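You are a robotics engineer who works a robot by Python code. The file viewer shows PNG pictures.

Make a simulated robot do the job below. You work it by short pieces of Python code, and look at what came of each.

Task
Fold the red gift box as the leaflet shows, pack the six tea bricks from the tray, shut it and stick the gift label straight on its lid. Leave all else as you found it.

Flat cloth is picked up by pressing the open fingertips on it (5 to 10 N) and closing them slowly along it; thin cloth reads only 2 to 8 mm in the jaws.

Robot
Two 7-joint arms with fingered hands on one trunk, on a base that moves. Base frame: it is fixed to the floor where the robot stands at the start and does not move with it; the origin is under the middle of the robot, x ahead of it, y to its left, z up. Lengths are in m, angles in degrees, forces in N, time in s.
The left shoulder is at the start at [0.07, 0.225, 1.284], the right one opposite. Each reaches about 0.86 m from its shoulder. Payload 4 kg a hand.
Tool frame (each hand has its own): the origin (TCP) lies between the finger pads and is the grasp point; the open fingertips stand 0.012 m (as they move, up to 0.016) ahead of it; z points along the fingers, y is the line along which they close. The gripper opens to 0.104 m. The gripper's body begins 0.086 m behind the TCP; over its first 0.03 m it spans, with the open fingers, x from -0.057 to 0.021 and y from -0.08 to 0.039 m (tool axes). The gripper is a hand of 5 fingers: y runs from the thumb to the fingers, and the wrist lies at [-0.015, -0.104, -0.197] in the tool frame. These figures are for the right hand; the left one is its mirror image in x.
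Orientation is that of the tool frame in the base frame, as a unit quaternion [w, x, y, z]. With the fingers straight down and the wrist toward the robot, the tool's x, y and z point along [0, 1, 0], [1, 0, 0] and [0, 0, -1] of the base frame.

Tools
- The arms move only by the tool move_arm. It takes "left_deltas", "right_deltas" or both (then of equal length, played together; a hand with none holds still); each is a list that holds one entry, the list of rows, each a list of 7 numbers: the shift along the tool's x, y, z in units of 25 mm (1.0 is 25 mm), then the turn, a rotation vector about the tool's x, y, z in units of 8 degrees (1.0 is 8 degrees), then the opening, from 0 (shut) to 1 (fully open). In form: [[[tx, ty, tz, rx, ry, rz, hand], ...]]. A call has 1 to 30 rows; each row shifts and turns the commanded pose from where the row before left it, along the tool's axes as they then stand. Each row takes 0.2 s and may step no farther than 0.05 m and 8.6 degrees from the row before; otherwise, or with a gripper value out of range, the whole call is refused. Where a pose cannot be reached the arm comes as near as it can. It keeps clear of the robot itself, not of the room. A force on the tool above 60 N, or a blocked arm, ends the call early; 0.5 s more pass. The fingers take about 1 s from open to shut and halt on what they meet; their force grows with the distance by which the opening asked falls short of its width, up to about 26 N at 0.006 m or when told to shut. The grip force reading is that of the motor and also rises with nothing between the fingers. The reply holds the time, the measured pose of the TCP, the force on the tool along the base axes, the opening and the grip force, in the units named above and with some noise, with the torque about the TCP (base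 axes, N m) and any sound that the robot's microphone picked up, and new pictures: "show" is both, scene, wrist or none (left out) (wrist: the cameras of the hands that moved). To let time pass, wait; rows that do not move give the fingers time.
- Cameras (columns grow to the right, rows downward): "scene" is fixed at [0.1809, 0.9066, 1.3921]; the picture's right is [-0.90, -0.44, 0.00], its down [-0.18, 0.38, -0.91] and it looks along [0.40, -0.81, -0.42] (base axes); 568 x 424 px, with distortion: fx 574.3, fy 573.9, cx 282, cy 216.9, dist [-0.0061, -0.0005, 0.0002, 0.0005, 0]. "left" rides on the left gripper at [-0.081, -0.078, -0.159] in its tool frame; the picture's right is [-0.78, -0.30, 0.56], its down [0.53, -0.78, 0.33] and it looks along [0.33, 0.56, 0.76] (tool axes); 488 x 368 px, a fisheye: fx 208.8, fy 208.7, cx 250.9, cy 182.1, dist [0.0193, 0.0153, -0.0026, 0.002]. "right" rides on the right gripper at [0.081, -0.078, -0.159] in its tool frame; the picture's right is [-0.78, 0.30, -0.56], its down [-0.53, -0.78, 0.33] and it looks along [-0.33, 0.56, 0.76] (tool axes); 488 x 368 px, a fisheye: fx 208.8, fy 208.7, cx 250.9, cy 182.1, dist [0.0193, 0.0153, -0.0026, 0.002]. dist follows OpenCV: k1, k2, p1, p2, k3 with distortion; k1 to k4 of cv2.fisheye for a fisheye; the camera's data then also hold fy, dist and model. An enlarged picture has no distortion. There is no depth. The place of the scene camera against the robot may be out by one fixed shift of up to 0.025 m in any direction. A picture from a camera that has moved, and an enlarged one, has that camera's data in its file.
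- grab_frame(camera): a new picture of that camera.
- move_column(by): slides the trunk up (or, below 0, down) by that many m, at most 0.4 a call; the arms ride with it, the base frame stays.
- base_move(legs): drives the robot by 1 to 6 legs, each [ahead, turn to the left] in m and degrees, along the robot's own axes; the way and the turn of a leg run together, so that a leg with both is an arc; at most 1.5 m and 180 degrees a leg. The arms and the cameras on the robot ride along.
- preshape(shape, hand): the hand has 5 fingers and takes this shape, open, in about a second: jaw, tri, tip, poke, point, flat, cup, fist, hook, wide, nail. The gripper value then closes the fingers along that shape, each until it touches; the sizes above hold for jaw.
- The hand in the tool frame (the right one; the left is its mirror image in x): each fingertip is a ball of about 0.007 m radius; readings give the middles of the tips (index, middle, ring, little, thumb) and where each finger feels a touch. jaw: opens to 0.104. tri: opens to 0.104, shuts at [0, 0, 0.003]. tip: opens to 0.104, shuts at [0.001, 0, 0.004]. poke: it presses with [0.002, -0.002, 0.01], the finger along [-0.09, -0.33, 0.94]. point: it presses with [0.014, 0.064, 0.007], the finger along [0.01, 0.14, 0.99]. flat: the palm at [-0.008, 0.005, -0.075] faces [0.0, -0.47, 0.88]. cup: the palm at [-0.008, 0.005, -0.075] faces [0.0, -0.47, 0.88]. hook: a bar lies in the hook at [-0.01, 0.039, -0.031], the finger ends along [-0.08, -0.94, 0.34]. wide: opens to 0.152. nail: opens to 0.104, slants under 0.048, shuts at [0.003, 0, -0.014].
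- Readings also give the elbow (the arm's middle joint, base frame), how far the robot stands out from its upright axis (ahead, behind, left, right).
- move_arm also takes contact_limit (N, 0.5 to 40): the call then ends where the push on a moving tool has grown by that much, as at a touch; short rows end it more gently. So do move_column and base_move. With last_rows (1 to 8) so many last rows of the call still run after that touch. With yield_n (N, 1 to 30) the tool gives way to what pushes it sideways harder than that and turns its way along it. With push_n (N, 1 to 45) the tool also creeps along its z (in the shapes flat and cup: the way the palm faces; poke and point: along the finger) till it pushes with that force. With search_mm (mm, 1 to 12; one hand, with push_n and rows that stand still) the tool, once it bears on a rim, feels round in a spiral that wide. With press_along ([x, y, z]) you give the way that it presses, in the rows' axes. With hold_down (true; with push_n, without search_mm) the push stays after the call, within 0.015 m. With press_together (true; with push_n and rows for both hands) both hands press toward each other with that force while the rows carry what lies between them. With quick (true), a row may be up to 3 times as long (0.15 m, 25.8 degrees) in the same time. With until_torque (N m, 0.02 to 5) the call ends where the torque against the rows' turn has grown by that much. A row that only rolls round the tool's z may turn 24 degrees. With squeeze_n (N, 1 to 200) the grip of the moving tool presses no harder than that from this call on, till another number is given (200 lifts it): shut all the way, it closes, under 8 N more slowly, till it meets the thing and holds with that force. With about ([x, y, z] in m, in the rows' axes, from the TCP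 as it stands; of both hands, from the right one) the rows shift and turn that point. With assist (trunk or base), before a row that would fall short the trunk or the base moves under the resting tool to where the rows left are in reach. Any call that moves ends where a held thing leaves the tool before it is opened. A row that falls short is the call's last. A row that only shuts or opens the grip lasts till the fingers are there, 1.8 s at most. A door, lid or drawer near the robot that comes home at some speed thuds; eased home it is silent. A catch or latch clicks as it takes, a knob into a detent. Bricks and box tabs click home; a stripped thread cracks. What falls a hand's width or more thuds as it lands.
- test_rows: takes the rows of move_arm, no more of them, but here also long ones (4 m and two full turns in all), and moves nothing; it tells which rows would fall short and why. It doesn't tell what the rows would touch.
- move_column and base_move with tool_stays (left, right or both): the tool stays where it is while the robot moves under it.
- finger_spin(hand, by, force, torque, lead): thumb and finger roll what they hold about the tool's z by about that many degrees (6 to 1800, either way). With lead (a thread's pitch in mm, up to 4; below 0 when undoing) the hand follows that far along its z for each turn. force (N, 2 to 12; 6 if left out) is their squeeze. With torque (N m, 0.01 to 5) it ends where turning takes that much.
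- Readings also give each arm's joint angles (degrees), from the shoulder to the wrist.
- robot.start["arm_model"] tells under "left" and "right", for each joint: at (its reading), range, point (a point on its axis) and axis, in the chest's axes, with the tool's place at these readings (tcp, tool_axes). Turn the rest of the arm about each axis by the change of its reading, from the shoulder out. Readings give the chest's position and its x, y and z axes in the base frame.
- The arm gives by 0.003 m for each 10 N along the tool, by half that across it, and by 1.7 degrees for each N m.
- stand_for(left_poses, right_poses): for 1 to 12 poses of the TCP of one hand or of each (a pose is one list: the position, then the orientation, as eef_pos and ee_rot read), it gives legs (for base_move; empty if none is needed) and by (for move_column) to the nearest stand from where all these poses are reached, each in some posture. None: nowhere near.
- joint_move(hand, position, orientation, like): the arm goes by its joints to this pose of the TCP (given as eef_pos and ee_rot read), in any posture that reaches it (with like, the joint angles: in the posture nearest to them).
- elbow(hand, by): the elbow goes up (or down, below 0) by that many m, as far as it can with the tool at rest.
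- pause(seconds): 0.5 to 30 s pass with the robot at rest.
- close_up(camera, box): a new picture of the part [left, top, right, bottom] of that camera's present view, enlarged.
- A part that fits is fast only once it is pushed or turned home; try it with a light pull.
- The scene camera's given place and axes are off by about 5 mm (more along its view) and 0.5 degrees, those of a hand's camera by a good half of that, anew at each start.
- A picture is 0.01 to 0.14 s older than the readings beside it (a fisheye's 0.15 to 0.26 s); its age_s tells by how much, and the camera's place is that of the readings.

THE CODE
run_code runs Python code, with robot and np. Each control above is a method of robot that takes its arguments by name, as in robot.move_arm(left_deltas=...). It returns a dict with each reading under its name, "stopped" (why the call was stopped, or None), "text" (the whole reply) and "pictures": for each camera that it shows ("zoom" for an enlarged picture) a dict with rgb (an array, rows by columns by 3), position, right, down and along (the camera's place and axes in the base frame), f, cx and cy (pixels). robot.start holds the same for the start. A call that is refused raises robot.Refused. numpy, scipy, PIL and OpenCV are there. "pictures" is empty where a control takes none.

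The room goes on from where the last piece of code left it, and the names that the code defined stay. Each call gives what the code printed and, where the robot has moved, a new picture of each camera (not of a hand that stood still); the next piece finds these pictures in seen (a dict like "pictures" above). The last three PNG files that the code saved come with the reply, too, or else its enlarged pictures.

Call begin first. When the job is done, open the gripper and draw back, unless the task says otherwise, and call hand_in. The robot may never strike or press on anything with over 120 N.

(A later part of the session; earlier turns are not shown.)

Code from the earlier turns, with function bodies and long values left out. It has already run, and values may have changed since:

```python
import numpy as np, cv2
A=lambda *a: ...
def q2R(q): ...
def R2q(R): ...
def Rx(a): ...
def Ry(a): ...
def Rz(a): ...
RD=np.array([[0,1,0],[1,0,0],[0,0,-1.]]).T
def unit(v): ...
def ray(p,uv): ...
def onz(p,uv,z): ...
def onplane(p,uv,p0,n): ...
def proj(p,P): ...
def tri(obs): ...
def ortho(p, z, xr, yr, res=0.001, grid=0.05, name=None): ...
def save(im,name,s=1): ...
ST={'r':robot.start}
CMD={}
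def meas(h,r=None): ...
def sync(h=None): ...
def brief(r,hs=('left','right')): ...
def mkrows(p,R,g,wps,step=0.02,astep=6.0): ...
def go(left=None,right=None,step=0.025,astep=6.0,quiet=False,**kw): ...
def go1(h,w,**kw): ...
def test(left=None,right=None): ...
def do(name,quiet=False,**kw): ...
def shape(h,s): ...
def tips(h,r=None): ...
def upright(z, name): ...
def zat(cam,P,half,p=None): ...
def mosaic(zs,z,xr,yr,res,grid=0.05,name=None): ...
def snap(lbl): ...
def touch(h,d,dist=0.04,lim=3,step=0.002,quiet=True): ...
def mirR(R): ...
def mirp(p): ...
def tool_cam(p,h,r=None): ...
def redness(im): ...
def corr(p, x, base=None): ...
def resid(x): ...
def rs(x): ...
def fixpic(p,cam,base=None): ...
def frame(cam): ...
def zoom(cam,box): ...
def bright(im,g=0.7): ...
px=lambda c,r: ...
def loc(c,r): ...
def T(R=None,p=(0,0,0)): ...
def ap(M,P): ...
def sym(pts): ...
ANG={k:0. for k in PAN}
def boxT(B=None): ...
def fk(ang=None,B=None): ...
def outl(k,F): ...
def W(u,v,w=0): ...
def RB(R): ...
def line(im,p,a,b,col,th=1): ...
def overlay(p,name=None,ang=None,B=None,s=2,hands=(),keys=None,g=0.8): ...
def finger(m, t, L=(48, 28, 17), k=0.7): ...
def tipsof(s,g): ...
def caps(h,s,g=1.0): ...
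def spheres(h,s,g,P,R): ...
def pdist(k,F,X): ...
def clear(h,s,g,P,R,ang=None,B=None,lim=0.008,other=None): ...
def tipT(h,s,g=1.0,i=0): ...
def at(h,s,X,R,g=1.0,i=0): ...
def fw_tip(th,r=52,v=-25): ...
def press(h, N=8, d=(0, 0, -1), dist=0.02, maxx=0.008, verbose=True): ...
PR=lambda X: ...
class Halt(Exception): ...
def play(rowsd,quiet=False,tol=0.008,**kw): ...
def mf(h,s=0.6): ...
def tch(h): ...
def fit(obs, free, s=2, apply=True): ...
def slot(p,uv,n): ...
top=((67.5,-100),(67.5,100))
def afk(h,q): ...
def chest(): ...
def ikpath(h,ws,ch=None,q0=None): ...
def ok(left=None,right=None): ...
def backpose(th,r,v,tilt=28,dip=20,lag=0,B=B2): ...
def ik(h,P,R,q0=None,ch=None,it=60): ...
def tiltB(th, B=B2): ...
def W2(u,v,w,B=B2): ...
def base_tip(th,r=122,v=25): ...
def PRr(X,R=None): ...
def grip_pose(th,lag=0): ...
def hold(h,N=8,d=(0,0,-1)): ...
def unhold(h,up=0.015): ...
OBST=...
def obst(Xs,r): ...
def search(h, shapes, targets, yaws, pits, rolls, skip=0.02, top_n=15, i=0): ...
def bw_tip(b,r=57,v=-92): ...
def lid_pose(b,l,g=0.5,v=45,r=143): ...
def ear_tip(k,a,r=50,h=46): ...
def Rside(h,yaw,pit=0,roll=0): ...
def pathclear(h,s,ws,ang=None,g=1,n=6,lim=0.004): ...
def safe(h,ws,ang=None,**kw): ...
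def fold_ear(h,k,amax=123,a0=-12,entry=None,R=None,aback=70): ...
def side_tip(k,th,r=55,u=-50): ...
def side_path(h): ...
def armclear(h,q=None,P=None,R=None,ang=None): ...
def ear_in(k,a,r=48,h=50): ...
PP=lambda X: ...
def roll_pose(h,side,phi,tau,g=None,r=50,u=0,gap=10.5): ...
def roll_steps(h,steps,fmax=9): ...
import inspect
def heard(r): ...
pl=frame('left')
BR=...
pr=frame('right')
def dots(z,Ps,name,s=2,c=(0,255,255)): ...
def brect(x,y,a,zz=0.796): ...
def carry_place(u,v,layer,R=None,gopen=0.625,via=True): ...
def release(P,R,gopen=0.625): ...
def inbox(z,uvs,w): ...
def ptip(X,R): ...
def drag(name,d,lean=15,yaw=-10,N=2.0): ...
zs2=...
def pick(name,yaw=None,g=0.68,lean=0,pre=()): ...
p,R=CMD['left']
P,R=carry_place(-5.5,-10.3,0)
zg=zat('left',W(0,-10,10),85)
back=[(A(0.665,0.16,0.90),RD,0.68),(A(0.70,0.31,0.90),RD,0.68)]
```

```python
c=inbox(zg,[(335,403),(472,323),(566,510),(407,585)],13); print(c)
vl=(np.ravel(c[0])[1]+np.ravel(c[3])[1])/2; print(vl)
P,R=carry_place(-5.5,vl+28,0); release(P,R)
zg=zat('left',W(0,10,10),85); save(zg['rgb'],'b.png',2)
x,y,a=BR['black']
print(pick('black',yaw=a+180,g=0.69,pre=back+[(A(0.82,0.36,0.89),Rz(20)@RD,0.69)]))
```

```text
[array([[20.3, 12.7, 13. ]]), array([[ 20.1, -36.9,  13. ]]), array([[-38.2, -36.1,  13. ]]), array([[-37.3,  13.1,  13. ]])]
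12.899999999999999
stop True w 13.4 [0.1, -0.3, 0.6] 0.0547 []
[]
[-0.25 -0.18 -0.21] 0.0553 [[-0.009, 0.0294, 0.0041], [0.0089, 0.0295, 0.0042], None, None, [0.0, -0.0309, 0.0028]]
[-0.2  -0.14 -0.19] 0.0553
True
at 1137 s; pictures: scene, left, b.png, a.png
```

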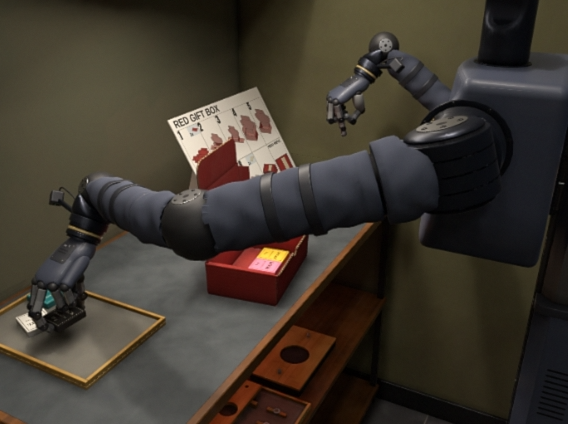

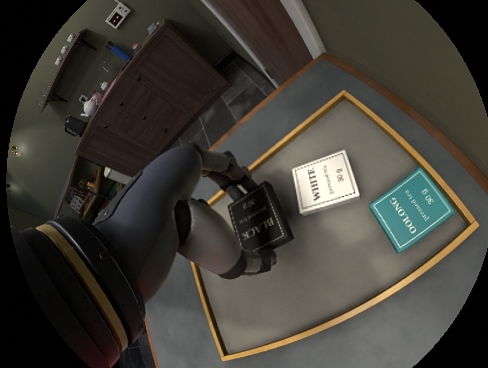

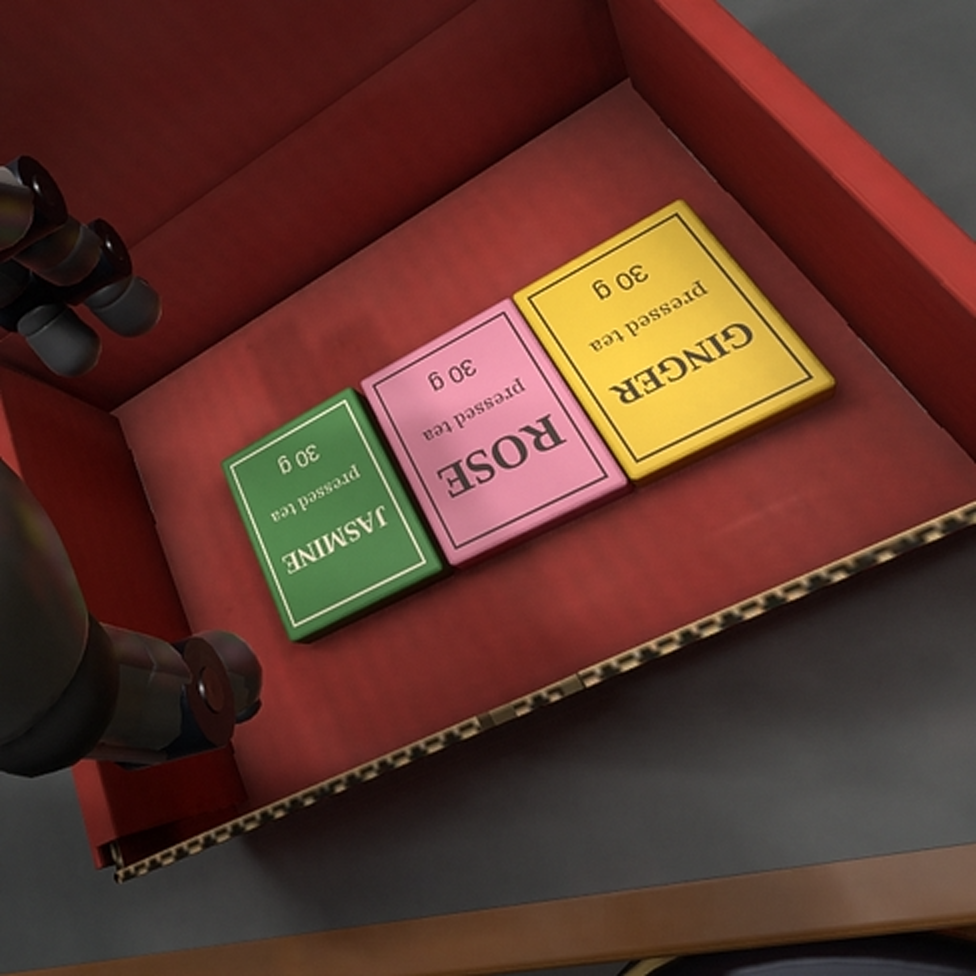

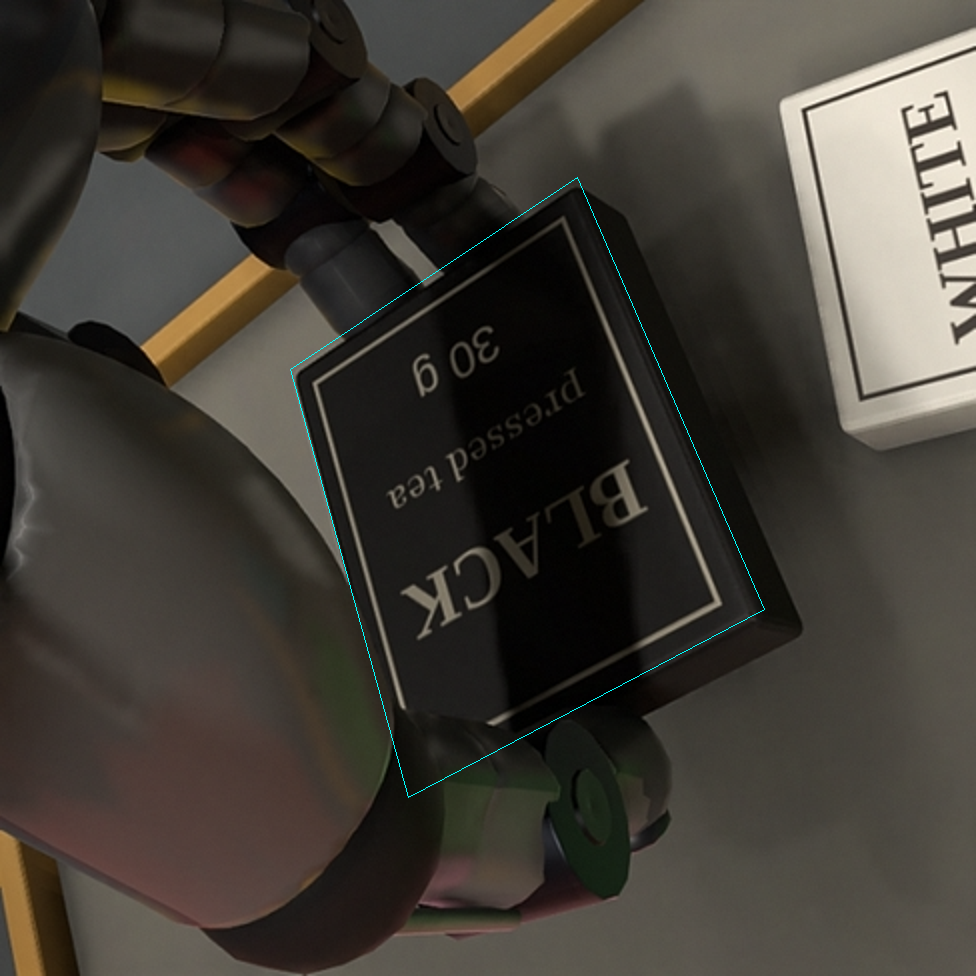

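```python
zs3=[zat('left',A(x_,y_,0.796),60) for x_,y_ in ((1.02,0.25),(0.975,0.33))]
mosaic(zs3,0.7995,(0.90,1.09),(0.18,0.42),0.00033,name='m2.png')
p,R=CMD['left']
safe('left',[(p+A(0,0.01,0.05),R,0.0),(A(0.82,0.37,0.89),Rz(10)@RD,0.0)])
P,R=carry_place(-7.5,-62,1); release(P,R)
zg=zat('left',W(0,-10,10),85); save(zg['rgb'],'b.png',2)
print(pick('white',g=0.68,pre=back))
```

```text
stop True w 27.3 [1.3, 0.2, -0.1] 0.0544 []
[]
[ 0.26 -0.23  0.06] 0.0551 [[-0.0091, 0.0308, 0.0047], [0.0085, 0.0304, 0.0035], None, None, [0.0, -0.0288, 0.0024]]
[ 0.04  0.2  -0.34] 0.0555
True
at 1170 s; pictures: scene, left, m2.png, b.png, a.png
```

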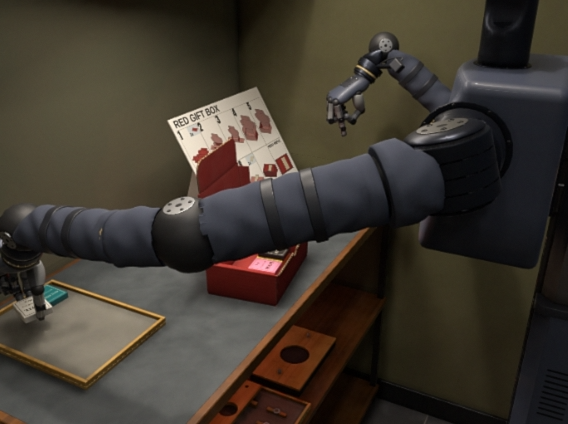

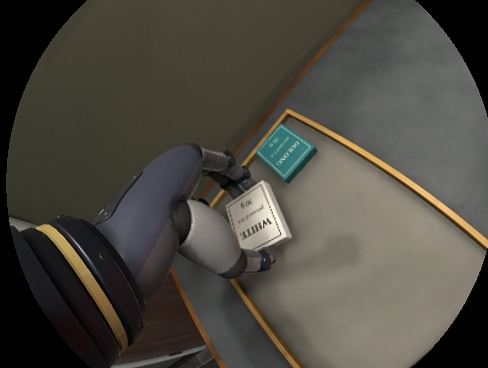

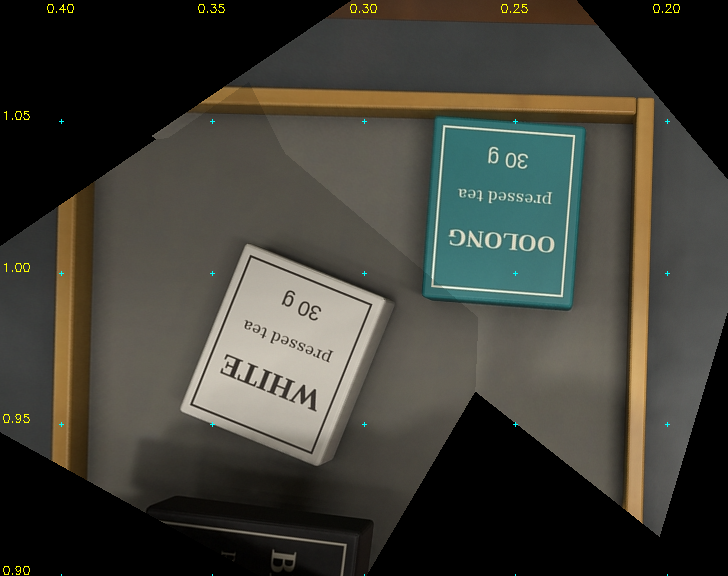

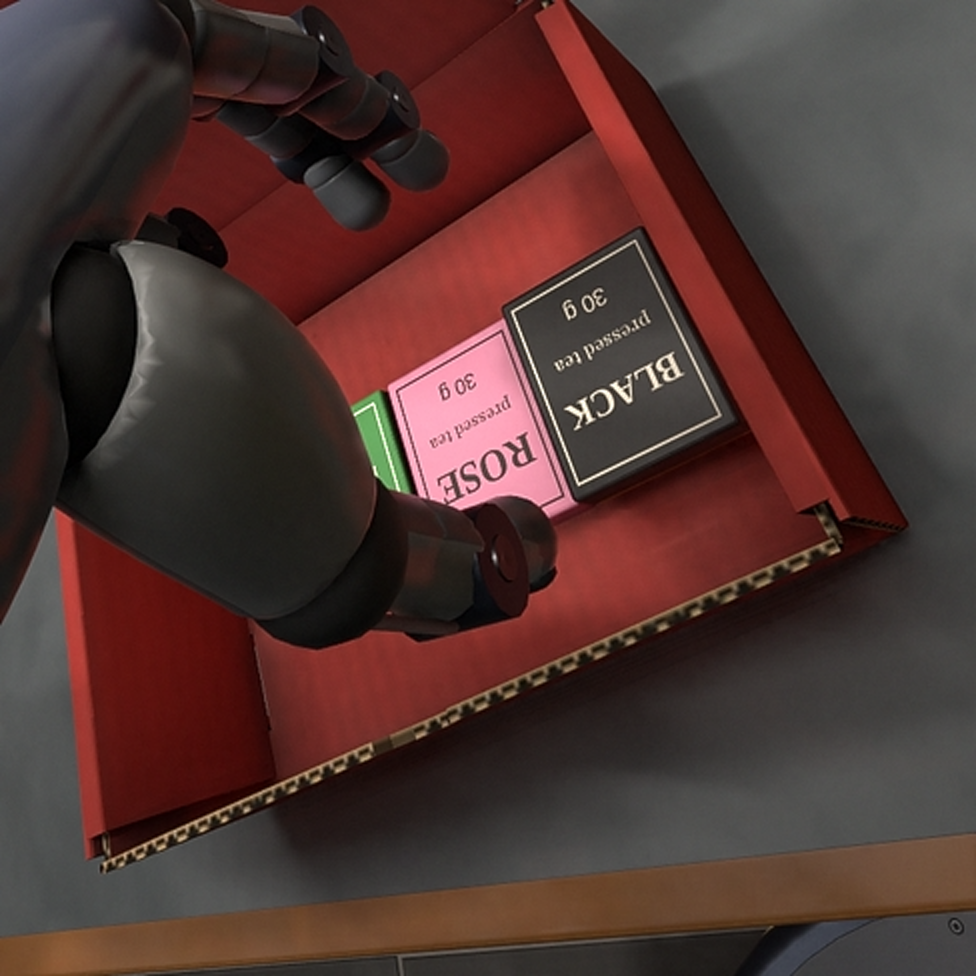

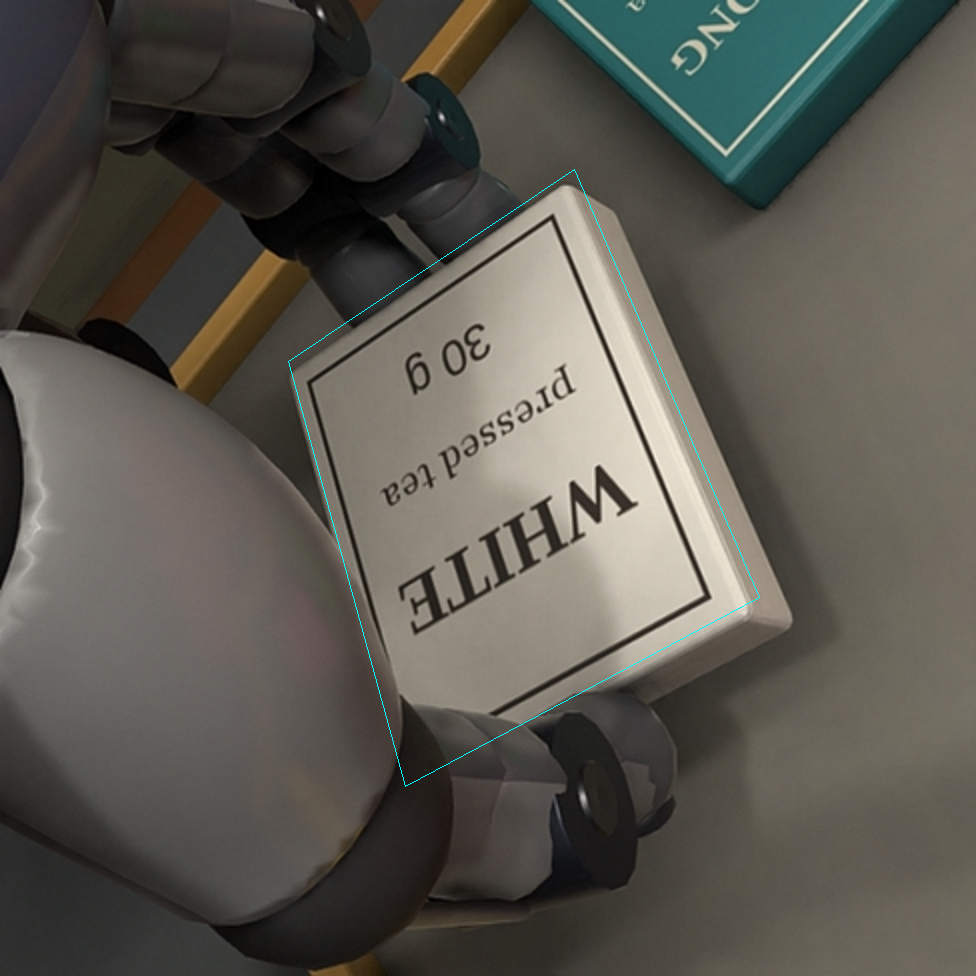

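```python
c=inbox(zg,[(502,307),(641,226),(737,420),(574,493)],25); print(c)
vl=(np.ravel(c[0])[1]+np.ravel(c[3])[1])/2; print(vl)
P,R=carry_place(-7.3,vl+27,1); release(P,R)
zg=zat('left',W(0,-10,10),85); save(zg['rgb'],'b.png',2)
safe('left',back); shape('left','point')
BR['oolong']=(1.0204,0.2535,-4)
drag('oolong',(-0.05,0.02),lean=18)
zs2=[zat('left',A(0.97,0.27,0.796),60)]
mosaic(zs2,0.7995,(0.90,1.09),(0.18,0.42),0.00033,name='m2.png')
```

```text
[array([[ 19.7, -39.9,  25. ]]), array([[ 19.1, -88.6,  25. ]]), array([[-39.4, -87.8,  25. ]]), array([[-37.6, -39.5,  25. ]])]
-39.7
stop True w 25.5 [-0.4, -1.4, -0.2] 0.0556 []
[]
[-0.1   0.11  3.05] [[-0.0143, 0.0615, 0.0045], None, None, None, None]
[ 0.04 -0.12  2.85]
at 1206 s; pictures: scene, left, b.png, m2.png
```

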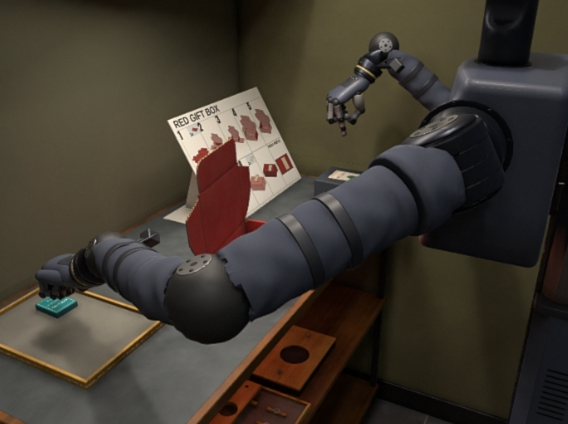

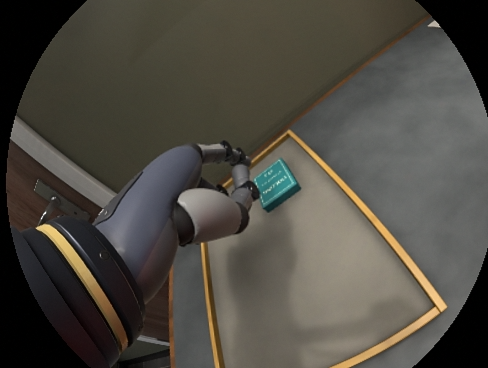

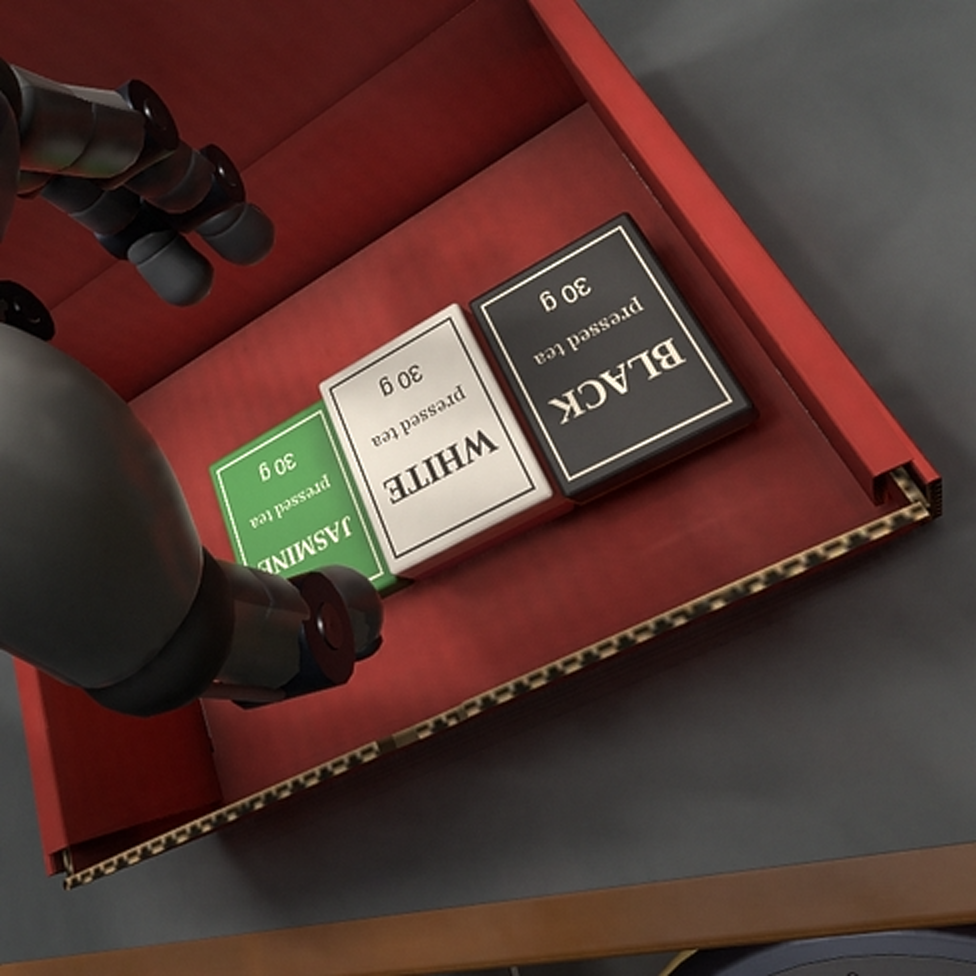

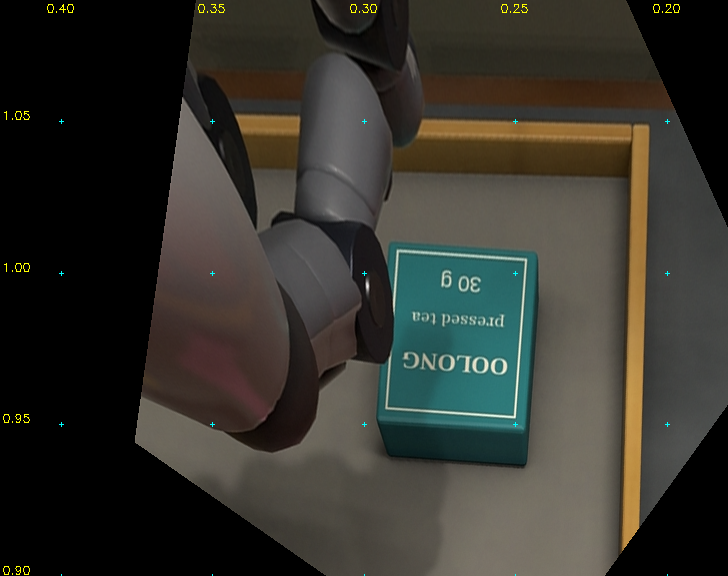

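```python
BR['oolong']=(0.9803,0.2689,-3.9)
c=inbox(zg,[(318,382),(458,303),(552,497),(392,577)],25); vl=(np.ravel(c[0])[1]+np.ravel(c[3])[1])/2; print(c,vl)
p,R=CMD['left']; go1('left',(p+A(0,0.02,0.03),R),quiet=True); shape('left','tri')
okk=pick('oolong'); print(okk)
if okk:
    P,R=carry_place(-6.5,vl+27.5,1); release(P,R)
    safe('left',[(W(-40,70,140),RB(RD),0.68)]); do('pause',quiet=True,seconds=0.5)
    zg=zat('left',W(0,0,10),100); save(zg['rgb'],'b.png',2)
```

```text
[array([[23.8, 11.7, 25. ]]), array([[ 22.4, -38.1,  25. ]]), array([[-37., -37.,  25.]]), array([[-37. ,  12.2,  25. ]])] 11.95
[-0.11  0.1   0.45] 0.0559 [[-0.0083, 0.0263, 0.004], [0.009, 0.0279, 0.0055], None, None, [0.0012, -0.0328, 0.002]]
[0.12 0.07 0.05] 0.0559
True
stop True w 25.6 [0.2, 0.1, 0.3] 0.0553 []
[]
at 1235 s; pictures: scene, left, a.png, b.png
```

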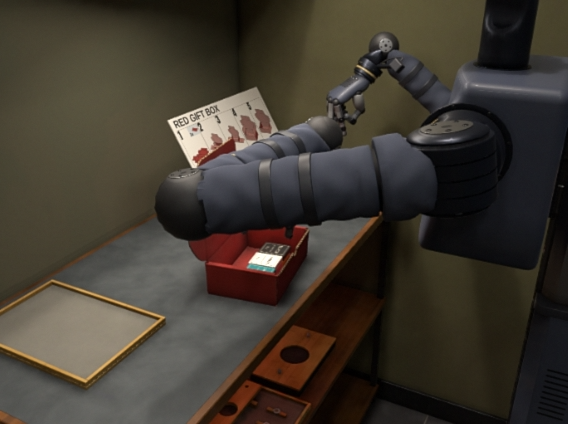

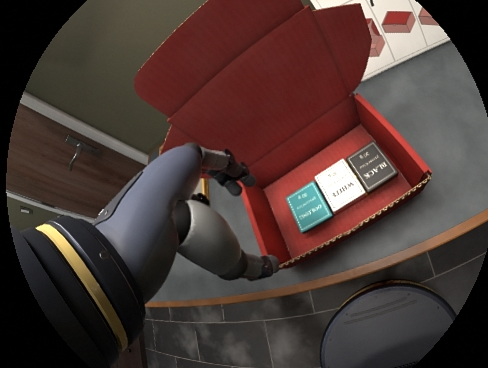

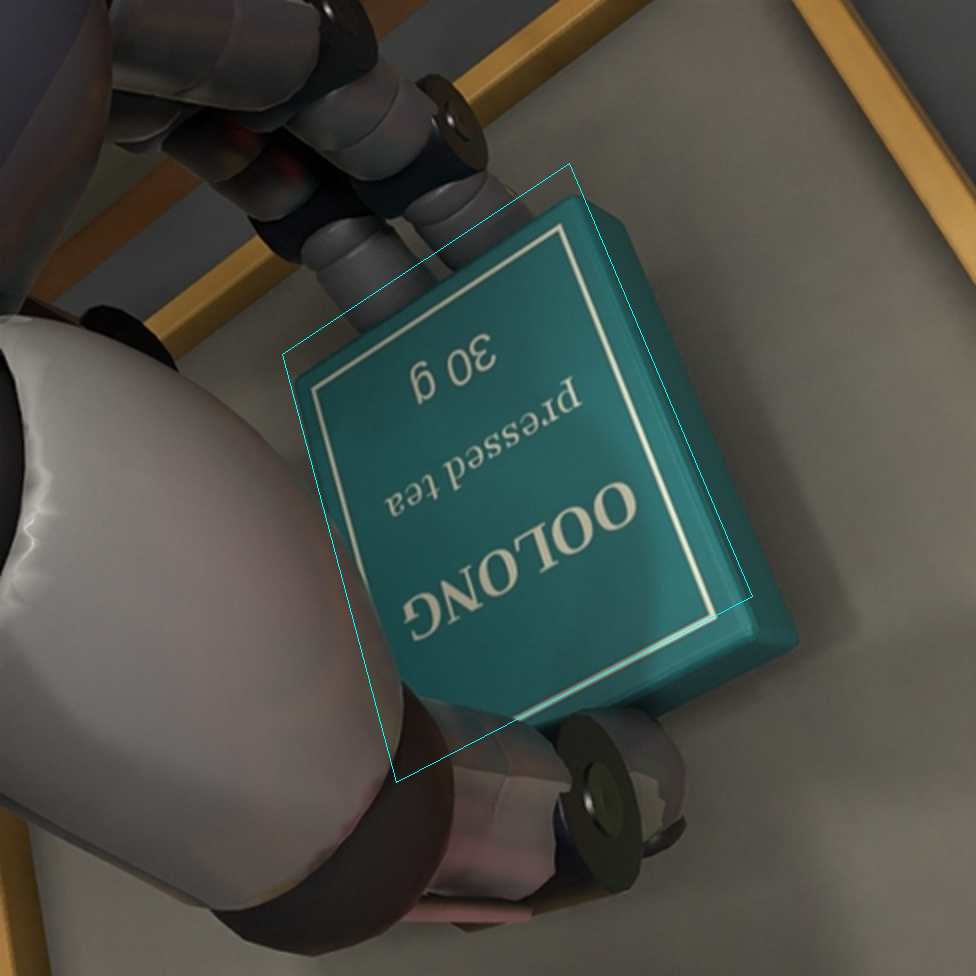

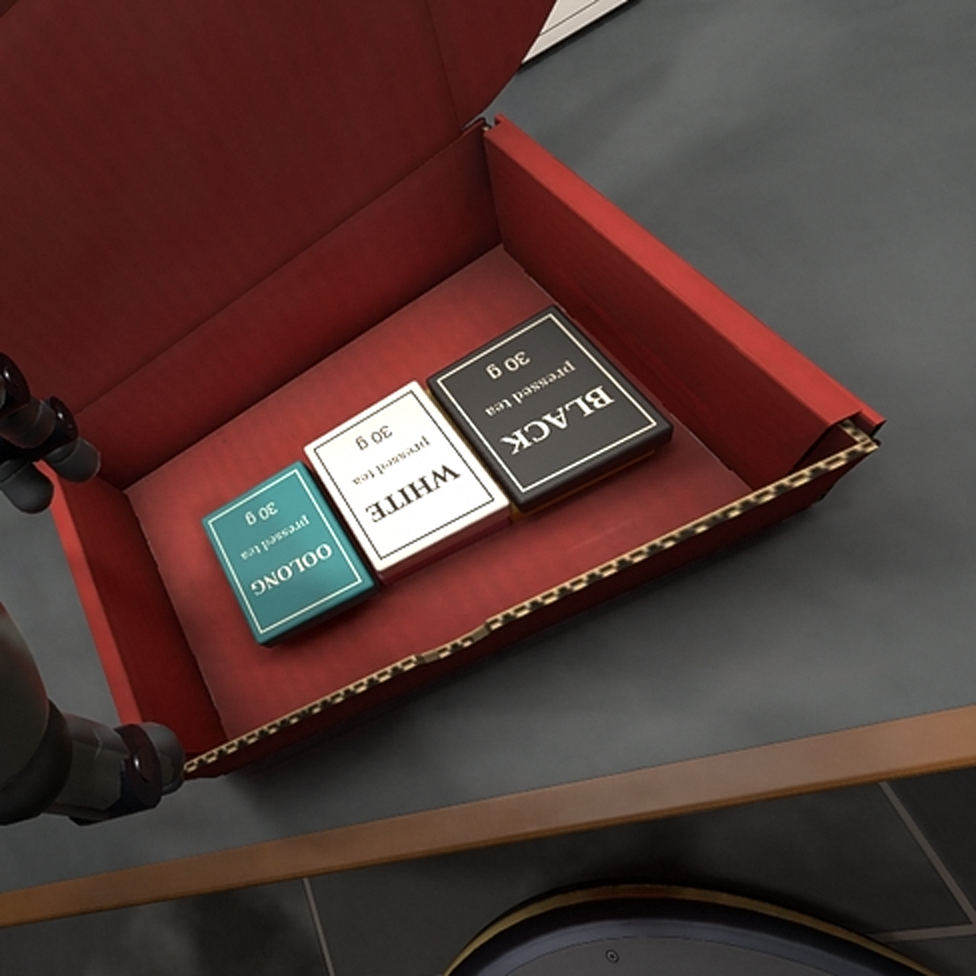

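```python
obs=[(zg,(502,244),'base',(70.5,-101.1)),(zg,(127,491),'base',(70.5,101.1)),(zg,(878,446),'F',(67.5,105.5)),(zg,(452,648),'F',(57.5,0)),(zg,(205,676),'base',(-70.5,101.1),(70.5,101.1)),(zg,(722,463),'base',(-70.5,-101.1),(70.5,-101.1)),(zg,(484,121),'B',(67.5,-100),(67.5,100)),(zg,(200,335),'B',(67.5,-100),(67.5,100)),(zg,(250,742),'F',*top)]
fit(obs[:3]+obs[4:],['x','y','yaw','F','B'])
safe('left',[(A(0.66,0.20,0.98),RD,0.68)])
r=do('base_move',quiet=True,legs=[[-0.17,0.0]]); sync(); print(r['chest position'],CMD['left'][0],CMD['right'][0])
shape('left','jaw'); shape('right','jaw')
def flap_pose(h,th,hy,l=None,d=30,r=92,tilt=0):
    # top-down pinch on the lid's side flap; th fold angle, hy hand turn
    s=1 if h=='left' else -1; f='fL' if h=='left' else 'fR'
    a={f:th}; 
    if l is not None: a['lid']=l
    X=ap(fk({**ANG,**a})[f],A(d,-s*r,0)/1000)
    R=Rside(h,hy,0,0)
    if tilt: R=RB(Ry(tilt)@Rside0(h,hy))
    return X-R@A(0,0,0.003),R,a
def Rside0(h,yaw):
    R=Rz(yaw)@RD; return R if h=='left' else mirR(R)
for h in ('left','right'):
    ws=[]
    for th in (0,30,60,90):
        P,R,a=flap_pose(h,th,th); ws.append((P,R,0.3)); print(h,th,P,clear(h,'jaw',0.05,P,R,{**ANG,**a},lim=0.03),armclear(h,P=P,R=R,ang={**ANG,**a}))
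    print(ok(**{h:[(ws[0][0]+A(0,0,0.07),ws[0][1],0.3)]+ws}))
```

```text
fit {'F': 85.5, 'B': 88.4} [ 0.6975 -0.0263] {'yaw': 7.809} res [ 0.2 -0.  -0.8  0.1  0.4 -0.4 -1.3  1.7 -1.5  1.5  0.1]
[0.0573, 0.0015, 1.1609] [0.4846 0.2012 0.9817] [ 0.4906 -0.4013  1.    ]
left 0 [0.7603 0.1105 0.9442] {'lid': ('i2', 17), 'fL': ('i2', 0), 'tuck': ('palm', 16)} ('tuck', 116, 'table', 308, 'obst', 299, array([0.44, 0.33, 1.13]))
left 30 [0.7461 0.1045 0.9454] {'lid': ('i2', 17), 'fL': ('i2', 0), 'tuck': ('palm', 19)} ('tuck', 110, 'table', 319, 'obst', 257, array([0.45, 0.29, 1.16]))
left 60 [0.7367 0.0921 0.9463] {'lid': ('i2', 17), 'fL': ('i2', 0), 'tuck': ('palm', 21)} ('tuck', 94, 'table', 320, 'obst', 205, array([0.46, 0.21, 1.18]))
left 90 [0.7348 0.0767 0.9466] {'lid': ('i2', 17), 'fL': ('i2', 0), 'tuck': ('t0', 16)} ('tuck', 65, 'table', 321, 'obst', 153, array([0.43, 0.09, 1.16]))
left hand would fall short: row 5 (row 5: the arm is stretched; short by 0.005 m and 9.0 degrees; no clear posture reaches the last pose from here; it does with the base 0.1 m ahead and 0.0 to the left; it does with the tool turned by [4.0, -30.0, 0.0] degrees about the base axes; with assist the robot looks for a place from which the rows are in reach)
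left fingertips at the last pose, as now bent (base frame): [[0.735, 0.133, 0.941], [0.718, 0.134, 0.941], [0.702, 0.132, 0.945], [0.687, 0.127, 0.964], [0.745, 0.017, 0.944]]
False
right 0 [ 0.7948 -0.1412  0.9442] {'lid': ('i2', 17), 'fR': ('i2', 0), 'tuck': ('palm', 16)} ('tuck', 116, 'table', 227, 'obst', 143, array([ 0.43, -0.27,  1.02]))
right 30 [ 0.7795 -0.1392  0.9454] {'lid': ('i2', 17), 'fR': ('i2', 0), 'tuck': ('palm', 19)} ('tuck', 110, 'table', 217, 'obst', 161, array([ 0.42, -0.23,  1.01]))
right 60 [ 0.7672 -0.1298  0.9463] {'lid': ('i2', 17), 'fR': ('i2', 0), 'tuck': ('palm', 21)} ('tuck', 94, 'table', 230, 'obst', 168, array([ 0.43, -0.17,  1.03]))
right 90 [ 0.7611 -0.1155  0.9466] {'lid': ('i2', 17), 'fR': ('i2', 0), 'tuck': ('t0', 16)} ('tuck', 65, 'table', 302, 'obst', 163, array([ 0.44, -0.12,  1.13]))
right hand would fall short: row 1, 2, 3, 4, 5 (row 1: joint 5, 7 at its end (1 is at the shoulder); short by 0.079 m and 8.0 degrees; another posture of the arm reaches the last pose; with assist the robot looks for a place from which the rows are in reach)
right fingertips at the last pose, as now bent (base frame): [[0.777, -0.173, 0.942], [0.76, -0.175, 0.941], [0.743, -0.178, 0.945], [0.728, -0.177, 0.964], [0.755, -0.056, 0.944]]
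False
at 1242 s; pictures: scene, right, left
```

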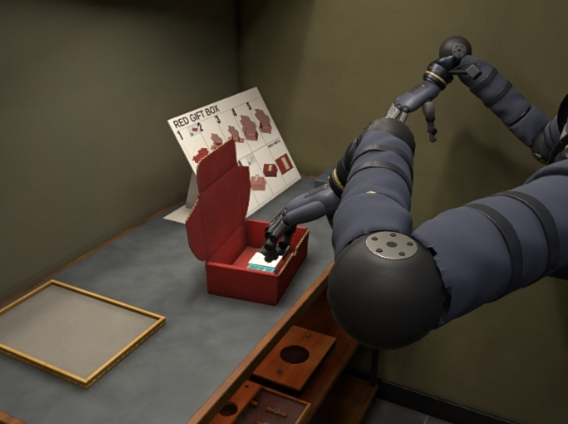

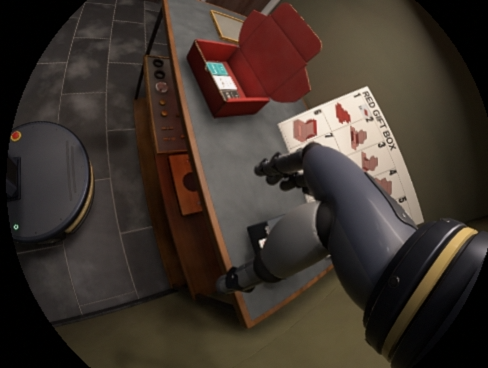

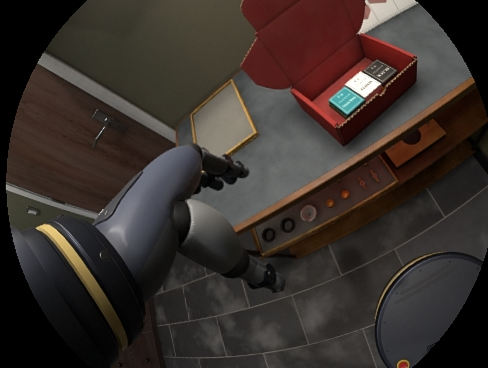

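```python
r=do('base_move',quiet=True,legs=[[0.07,0.0]]); sync(); print(r['chest position'],CMD['left'][0],CMD['right'][0]); print(r['left_joint angles'],r['right_joint angles'],r['left_elbow'],r['right_elbow'])
def flap_pose(h,th,hy,l=None,d=30,r=88,tau=30):
    s=1 if h=='left' else -1; f='fL' if h=='left' else 'fR'
    a={f:th}
    if l is not None: a['lid']=l
    X=ap(fk({**ANG,**a})[f],A(d,-s*r,0)/1000)
    R=Rside(h,hy,0,-tau)
    return X-R@A(0,0,0.003),R,a
def hold_pose(h,u=-30,w=45,lean=15):
    s=1 if h=='left' else -1
    R=Rside(h,-90,0,lean); return W(u,s*105.3,w),R
print(flap_pose('left',0,0)[1],flap_pose('left',90,90)[1],hold_pose('right')[1])
for h in ('left','right'):
    ws=[]
    for th in (0,30,60,90):
        P,R,a=flap_pose(h,th,th); ws.append((P,R,0.3)); print(h,th,P,clear(h,'jaw',0.05,P,R,{**ANG,**a},lim=0.03),armclear(h,P=P,R=R,ang={**ANG,**a}))
    print(ok(**{h:[(ws[0][0]-ws[0][1][:,2]*0.07,ws[0][1],0.3)]+ws}))
    P,R=hold_pose(h); print(clear(h,'jaw',0.35,P,R,lim=0.02), ok(**{h:[(P+A(0,0,0.07),R),(P,R)]}))
```

```text
[0.1277, 0.0004, 1.162] [0.5567 0.2005 0.9808] [ 0.5617 -0.4004  0.9993]
[85.9, 63.6, -81.5, 140.5, 56.5, -86.0, 77.0] [14.2, 57.8, 19.2, 110.2, -93.2, 98.5, 152.8] [0.3606, 0.5133, 1.1538] [0.2584, -0.5108, 1.0024]
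[[-0.1177  0.9907  0.0679]
 [ 0.858   0.1359 -0.4954]
 [-0.5     0.     -0.866 ]] [[-0.858  -0.1359  0.4954]
 [-0.1177  0.9907  0.0679]
 [-0.5     0.     -0.866 ]] [[-0.957  -0.1359  0.2564]
 [-0.1312  0.9907  0.0352]
 [-0.2588  0.     -0.9659]]
left 0 [0.7598 0.1119 0.9398] {'lid': ('i2', 17), 'fL': ('i2', -1)} ('fL', 153, 'table', 269, 'obst', 282, array([0.44, 0.44, 1.09]))
left 30 [0.7448 0.1056 0.941 ] {'lid': ('i2', 17), 'fL': ('i2', 0)} ('fL', 152, 'table', 259, 'obst', 310, array([0.46, 0.41, 1.08]))
left 60 [0.735  0.0926 0.9419] {'lid': ('i2', 18), 'fL': ('i2', 0)} ('fL', 148, 'table', 267, 'obst', 286, array([0.5 , 0.34, 1.1 ]))
left 90 [0.733  0.0764 0.9422] {'lid': ('i2', 18), 'fL': ('i2', 0)} ('tuck', 119, 'table', 172, 'obst', 208, array([0.41, 0.1 , 0.94]))
left hand would fall short: row 5 (row 5: joint 6, 7 at its end (1 is at the shoulder); short by 0.002 m and 3.0 degrees; another posture of the arm reaches the last pose; with assist the robot looks for a place from which the rows are in reach)
left fingertips at the last pose, as now bent (base frame): [[0.733, 0.134, 0.941], [0.718, 0.135, 0.932], [0.702, 0.133, 0.928], [0.68, 0.127, 0.936], [0.742, 0.018, 0.94]]
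False
{'eFL': ('i2', 16), 'eBL': ('r2', 19), 'SL': ('t2', 14), 'sL': ('l2', 14), 'IL': ('m2', 13)} True
right 0 [ 0.7947 -0.1427  0.9398] {'lid': ('i2', 17), 'fR': ('i2', -1)} ('fR', 153, 'table', 169, 'obst', 115, array([ 0.44, -0.34,  0.96]))
right 30 [ 0.7786 -0.1407  0.941 ] {'lid': ('i2', 17), 'fR': ('i2', 0)} ('fR', 152, 'table', 155, 'obst', 146, array([ 0.41, -0.3 ,  0.92]))
right 60 [ 0.7656 -0.1308  0.9419] {'lid': ('i2', 18), 'fR': ('i2', 0)} ('tuck', 150, 'table', 151, 'obst', 208, array([ 0.4 , -0.21,  0.9 ]))
right 90 [ 0.7593 -0.1158  0.9422] {'lid': ('i2', 18), 'fR': ('i2', 0)} ('tuck', 119, 'table', 159, 'obst', 216, array([ 0.41, -0.13,  0.92]))
right hand would fall short: row 2, 3, 4, 5 (row 2: joint 2, 7 at its end (1 is at the shoulder); short by 0.059 m and 1.0 degrees; another posture of the arm reaches the last pose; with assist the robot looks for a place from which the rows are in reach)
right fingertips at the last pose, as now bent (base frame): [[0.774, -0.173, 0.942], [0.76, -0.175, 0.933], [0.744, -0.178, 0.928], [0.721, -0.178, 0.937], [0.752, -0.056, 0.941]]
False
{'eFR': ('m2', 16), 'eBR': ('r2', 19), 'SR': ('t2', 14), 'sR': ('l2', 14), 'IR': ('m2', 13)} True
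at 1247 s; pictures: scene, right, left
```

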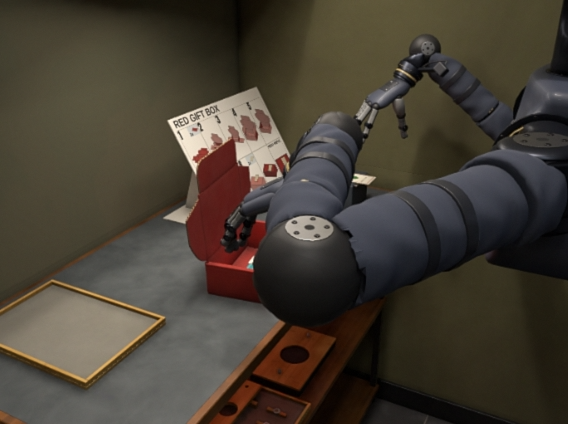

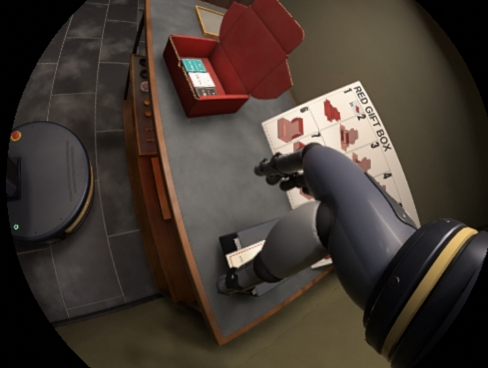

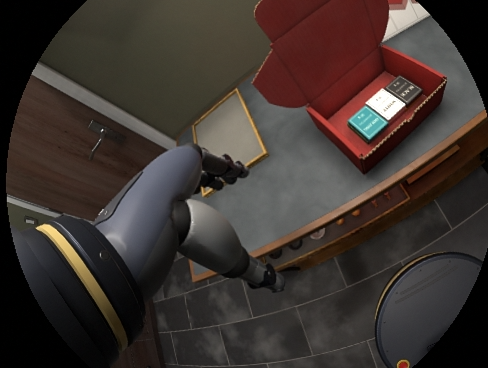

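```python
am=robot.start['arm_model']
for h in ('left','right'):
    m=am[h]; print(h, type(m), list(m.keys()) if isinstance(m,dict) else len(m))
    js=m['joints'] if isinstance(m,dict) and 'joints' in m else m
    for j in (js if isinstance(js,list) else js.items()): print(j)
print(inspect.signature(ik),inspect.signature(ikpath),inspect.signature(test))
```

```text
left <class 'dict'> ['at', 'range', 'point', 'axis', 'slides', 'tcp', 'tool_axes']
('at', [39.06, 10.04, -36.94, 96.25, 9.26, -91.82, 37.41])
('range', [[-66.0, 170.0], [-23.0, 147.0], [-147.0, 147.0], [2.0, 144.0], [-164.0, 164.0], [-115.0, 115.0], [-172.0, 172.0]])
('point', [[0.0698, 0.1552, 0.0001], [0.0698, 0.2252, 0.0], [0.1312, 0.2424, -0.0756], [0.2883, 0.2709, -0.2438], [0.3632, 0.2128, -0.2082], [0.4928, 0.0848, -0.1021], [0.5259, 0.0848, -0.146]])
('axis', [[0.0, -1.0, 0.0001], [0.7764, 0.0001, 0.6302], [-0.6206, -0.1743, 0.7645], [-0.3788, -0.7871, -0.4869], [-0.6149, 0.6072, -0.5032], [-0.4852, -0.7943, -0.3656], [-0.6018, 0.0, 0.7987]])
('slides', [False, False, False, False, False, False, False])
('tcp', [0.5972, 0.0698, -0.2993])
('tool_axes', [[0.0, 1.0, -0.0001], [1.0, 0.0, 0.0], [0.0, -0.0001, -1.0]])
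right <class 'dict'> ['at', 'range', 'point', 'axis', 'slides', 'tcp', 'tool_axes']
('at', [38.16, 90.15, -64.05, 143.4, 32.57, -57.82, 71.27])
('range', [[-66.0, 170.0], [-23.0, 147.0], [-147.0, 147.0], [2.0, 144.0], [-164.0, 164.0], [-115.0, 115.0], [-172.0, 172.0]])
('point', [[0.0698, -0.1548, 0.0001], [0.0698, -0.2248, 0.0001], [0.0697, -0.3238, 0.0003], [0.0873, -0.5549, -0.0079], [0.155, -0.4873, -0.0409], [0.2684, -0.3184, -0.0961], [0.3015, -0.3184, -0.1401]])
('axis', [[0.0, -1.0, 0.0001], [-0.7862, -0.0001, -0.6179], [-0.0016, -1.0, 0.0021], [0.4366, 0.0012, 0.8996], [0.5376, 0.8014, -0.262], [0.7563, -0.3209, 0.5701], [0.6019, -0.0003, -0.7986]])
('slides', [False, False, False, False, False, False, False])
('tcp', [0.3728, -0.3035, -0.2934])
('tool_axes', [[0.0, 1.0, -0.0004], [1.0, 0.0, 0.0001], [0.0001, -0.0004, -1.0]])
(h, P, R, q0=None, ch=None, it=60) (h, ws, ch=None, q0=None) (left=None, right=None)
at 1247 s; pictures: none, as the robot has not moved
```

```python
from scipy.spatial.transform import Rotation as Rot
def quat(R): q=Rot.from_matrix(R).as_quat(); return [float(q[3]),float(q[0]),float(q[1]),float(q[2])]
Rn=Rside('right',-10,-25,0)
safe('right',[(A(0.54,-0.37,1.05),CMD['right'][1],0.35)])
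try:
    r=do('joint_move',quiet=True,hand='right',position=[0.56,-0.33,1.05],orientation=quat(Rn),like=[39,25,-40,110,20,-70,40]); sync(); print(r['stopped'],r['right_joint angles'],r['right_elbow'],heard(r))
except robot.Refused as e: print('refused',e)
r=do('elbow',quiet=True,hand='left',by=-0.15); sync(); print(r['left_joint angles'],r['left_elbow'])
for h in ('left','right'):
    ws=[]
    for th in (0,30,60,90):
        P,R,a=flap_pose(h,th,th); ws.append((P,R,0.3))
    print(ok(**{h:[(ws[0][0]-ws[0][1][:,2]*0.07,ws[0][1],0.3)]+ws}))
    P,R=hold_pose(h); print(ok(**{h:[(P+A(0,0,0.07),R),(P,R)]}))
```

```text
None [60.5, 109.9, -61.2, 138.8, 68.7, -24.5, 32.4] [0.1235, -0.5418, 1.2201] []
[42.6, 46.2, -31.5, 140.5, 45.0, -110.3, 57.2] [0.3721, 0.4577, 0.9972]
left hand would fall short: row 5 (row 5: joint 6, 7 at its end (1 is at the shoulder); short by 0.003 m and 4.0 degrees; the last pose is in reach with the trunk moved by -0.05 m; with assist the robot looks for a place from which the rows are in reach)
left fingertips at the last pose, as now bent (base frame): [[0.731, 0.133, 0.941], [0.716, 0.134, 0.932], [0.7, 0.132, 0.928], [0.678, 0.126, 0.936], [0.74, 0.017, 0.941]]
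False
True
True
True
at 1255 s; pictures: scene, right
```

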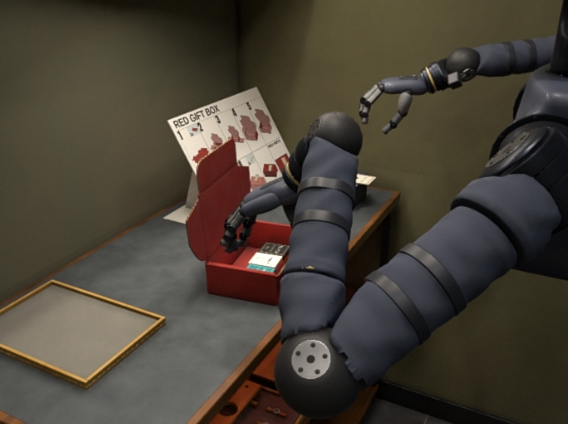

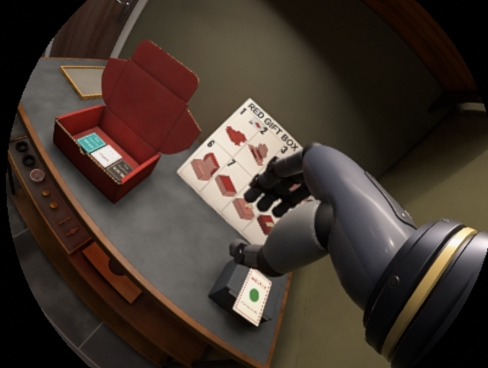

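```python
Ph,Rh=hold_pose('left')
safe('left',[(Ph+A(-0.02,0.03,0.12),Rh,0.35),(Ph-Rh[:,2]*0.06,Rh,0.35)])
P,R,a=flap_pose('right',0,0)
safe('right',[(P-R[:,2]*0.09,R,0.35)])
do('pause',quiet=True,seconds=0.5)
pl=frame('left'); pr=frame('right'); overlay(pl,'a.png'); overlay(pr,'b.png'); ps=zat('scene',W(0,0,100),80); overlay(ps,'c.png')
```

```text
near (0, np.float64(1.0), {'obst': -8})
Traceback (most recent call last):
  File "code138", line 4, in <module>
    safe('right',[(P-R[:,2]*0.09,R,0.35)])
    ~~~~^^^^^^^^^^^^^^^^^^^^^^^^^^^^^^^^^^
  File "code67", line 18, in safe
    assert pathclear(h,ST['r'][h+'_shape'],ws,ang,GR[h]),'path'; assert ok(**{h:ws}),'reach'
           ~~~~~~~~~^^^^^^^^^^^^^^^^^^^^^^^^^^^^^^^^^^^^
AssertionError: path
at 1261 s; pictures: scene, left
```

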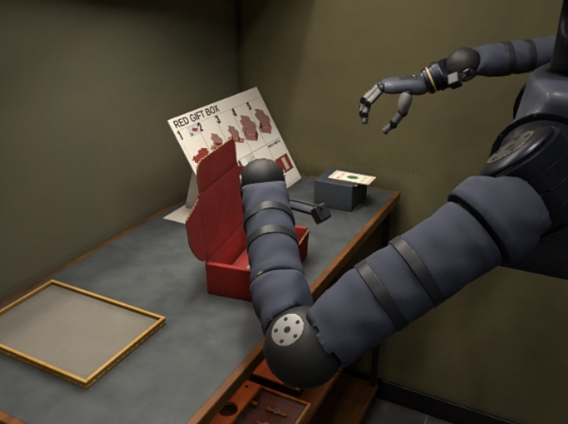

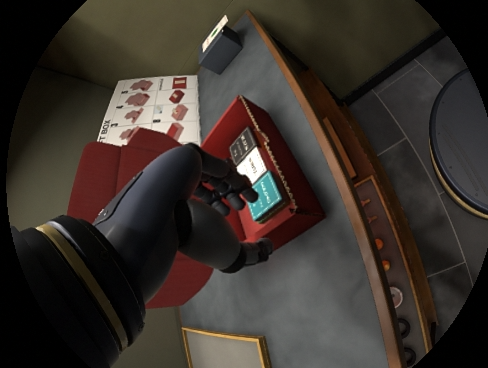

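```python
print(OBST)
pr=frame('right'); pl=frame('left'); ps=frame('scene')
save(pr['rgb'],'a.png',2); save(pl['rgb'],'b.png',2); save(ps['rgb'],'c.png',2)
```

```text
[((0.765, 0.205, 0.7), (1.1, 0.44, 0.803), 'tray'), ((0.855, -0.6, 0.7), (1.1, -0.15, 1.05), 'leaflet'), ((0.59, -0.54, 0.7), (0.75, -0.4, 0.872), 'disp')]
at 1261 s; pictures: a.png, b.png, c.png
```

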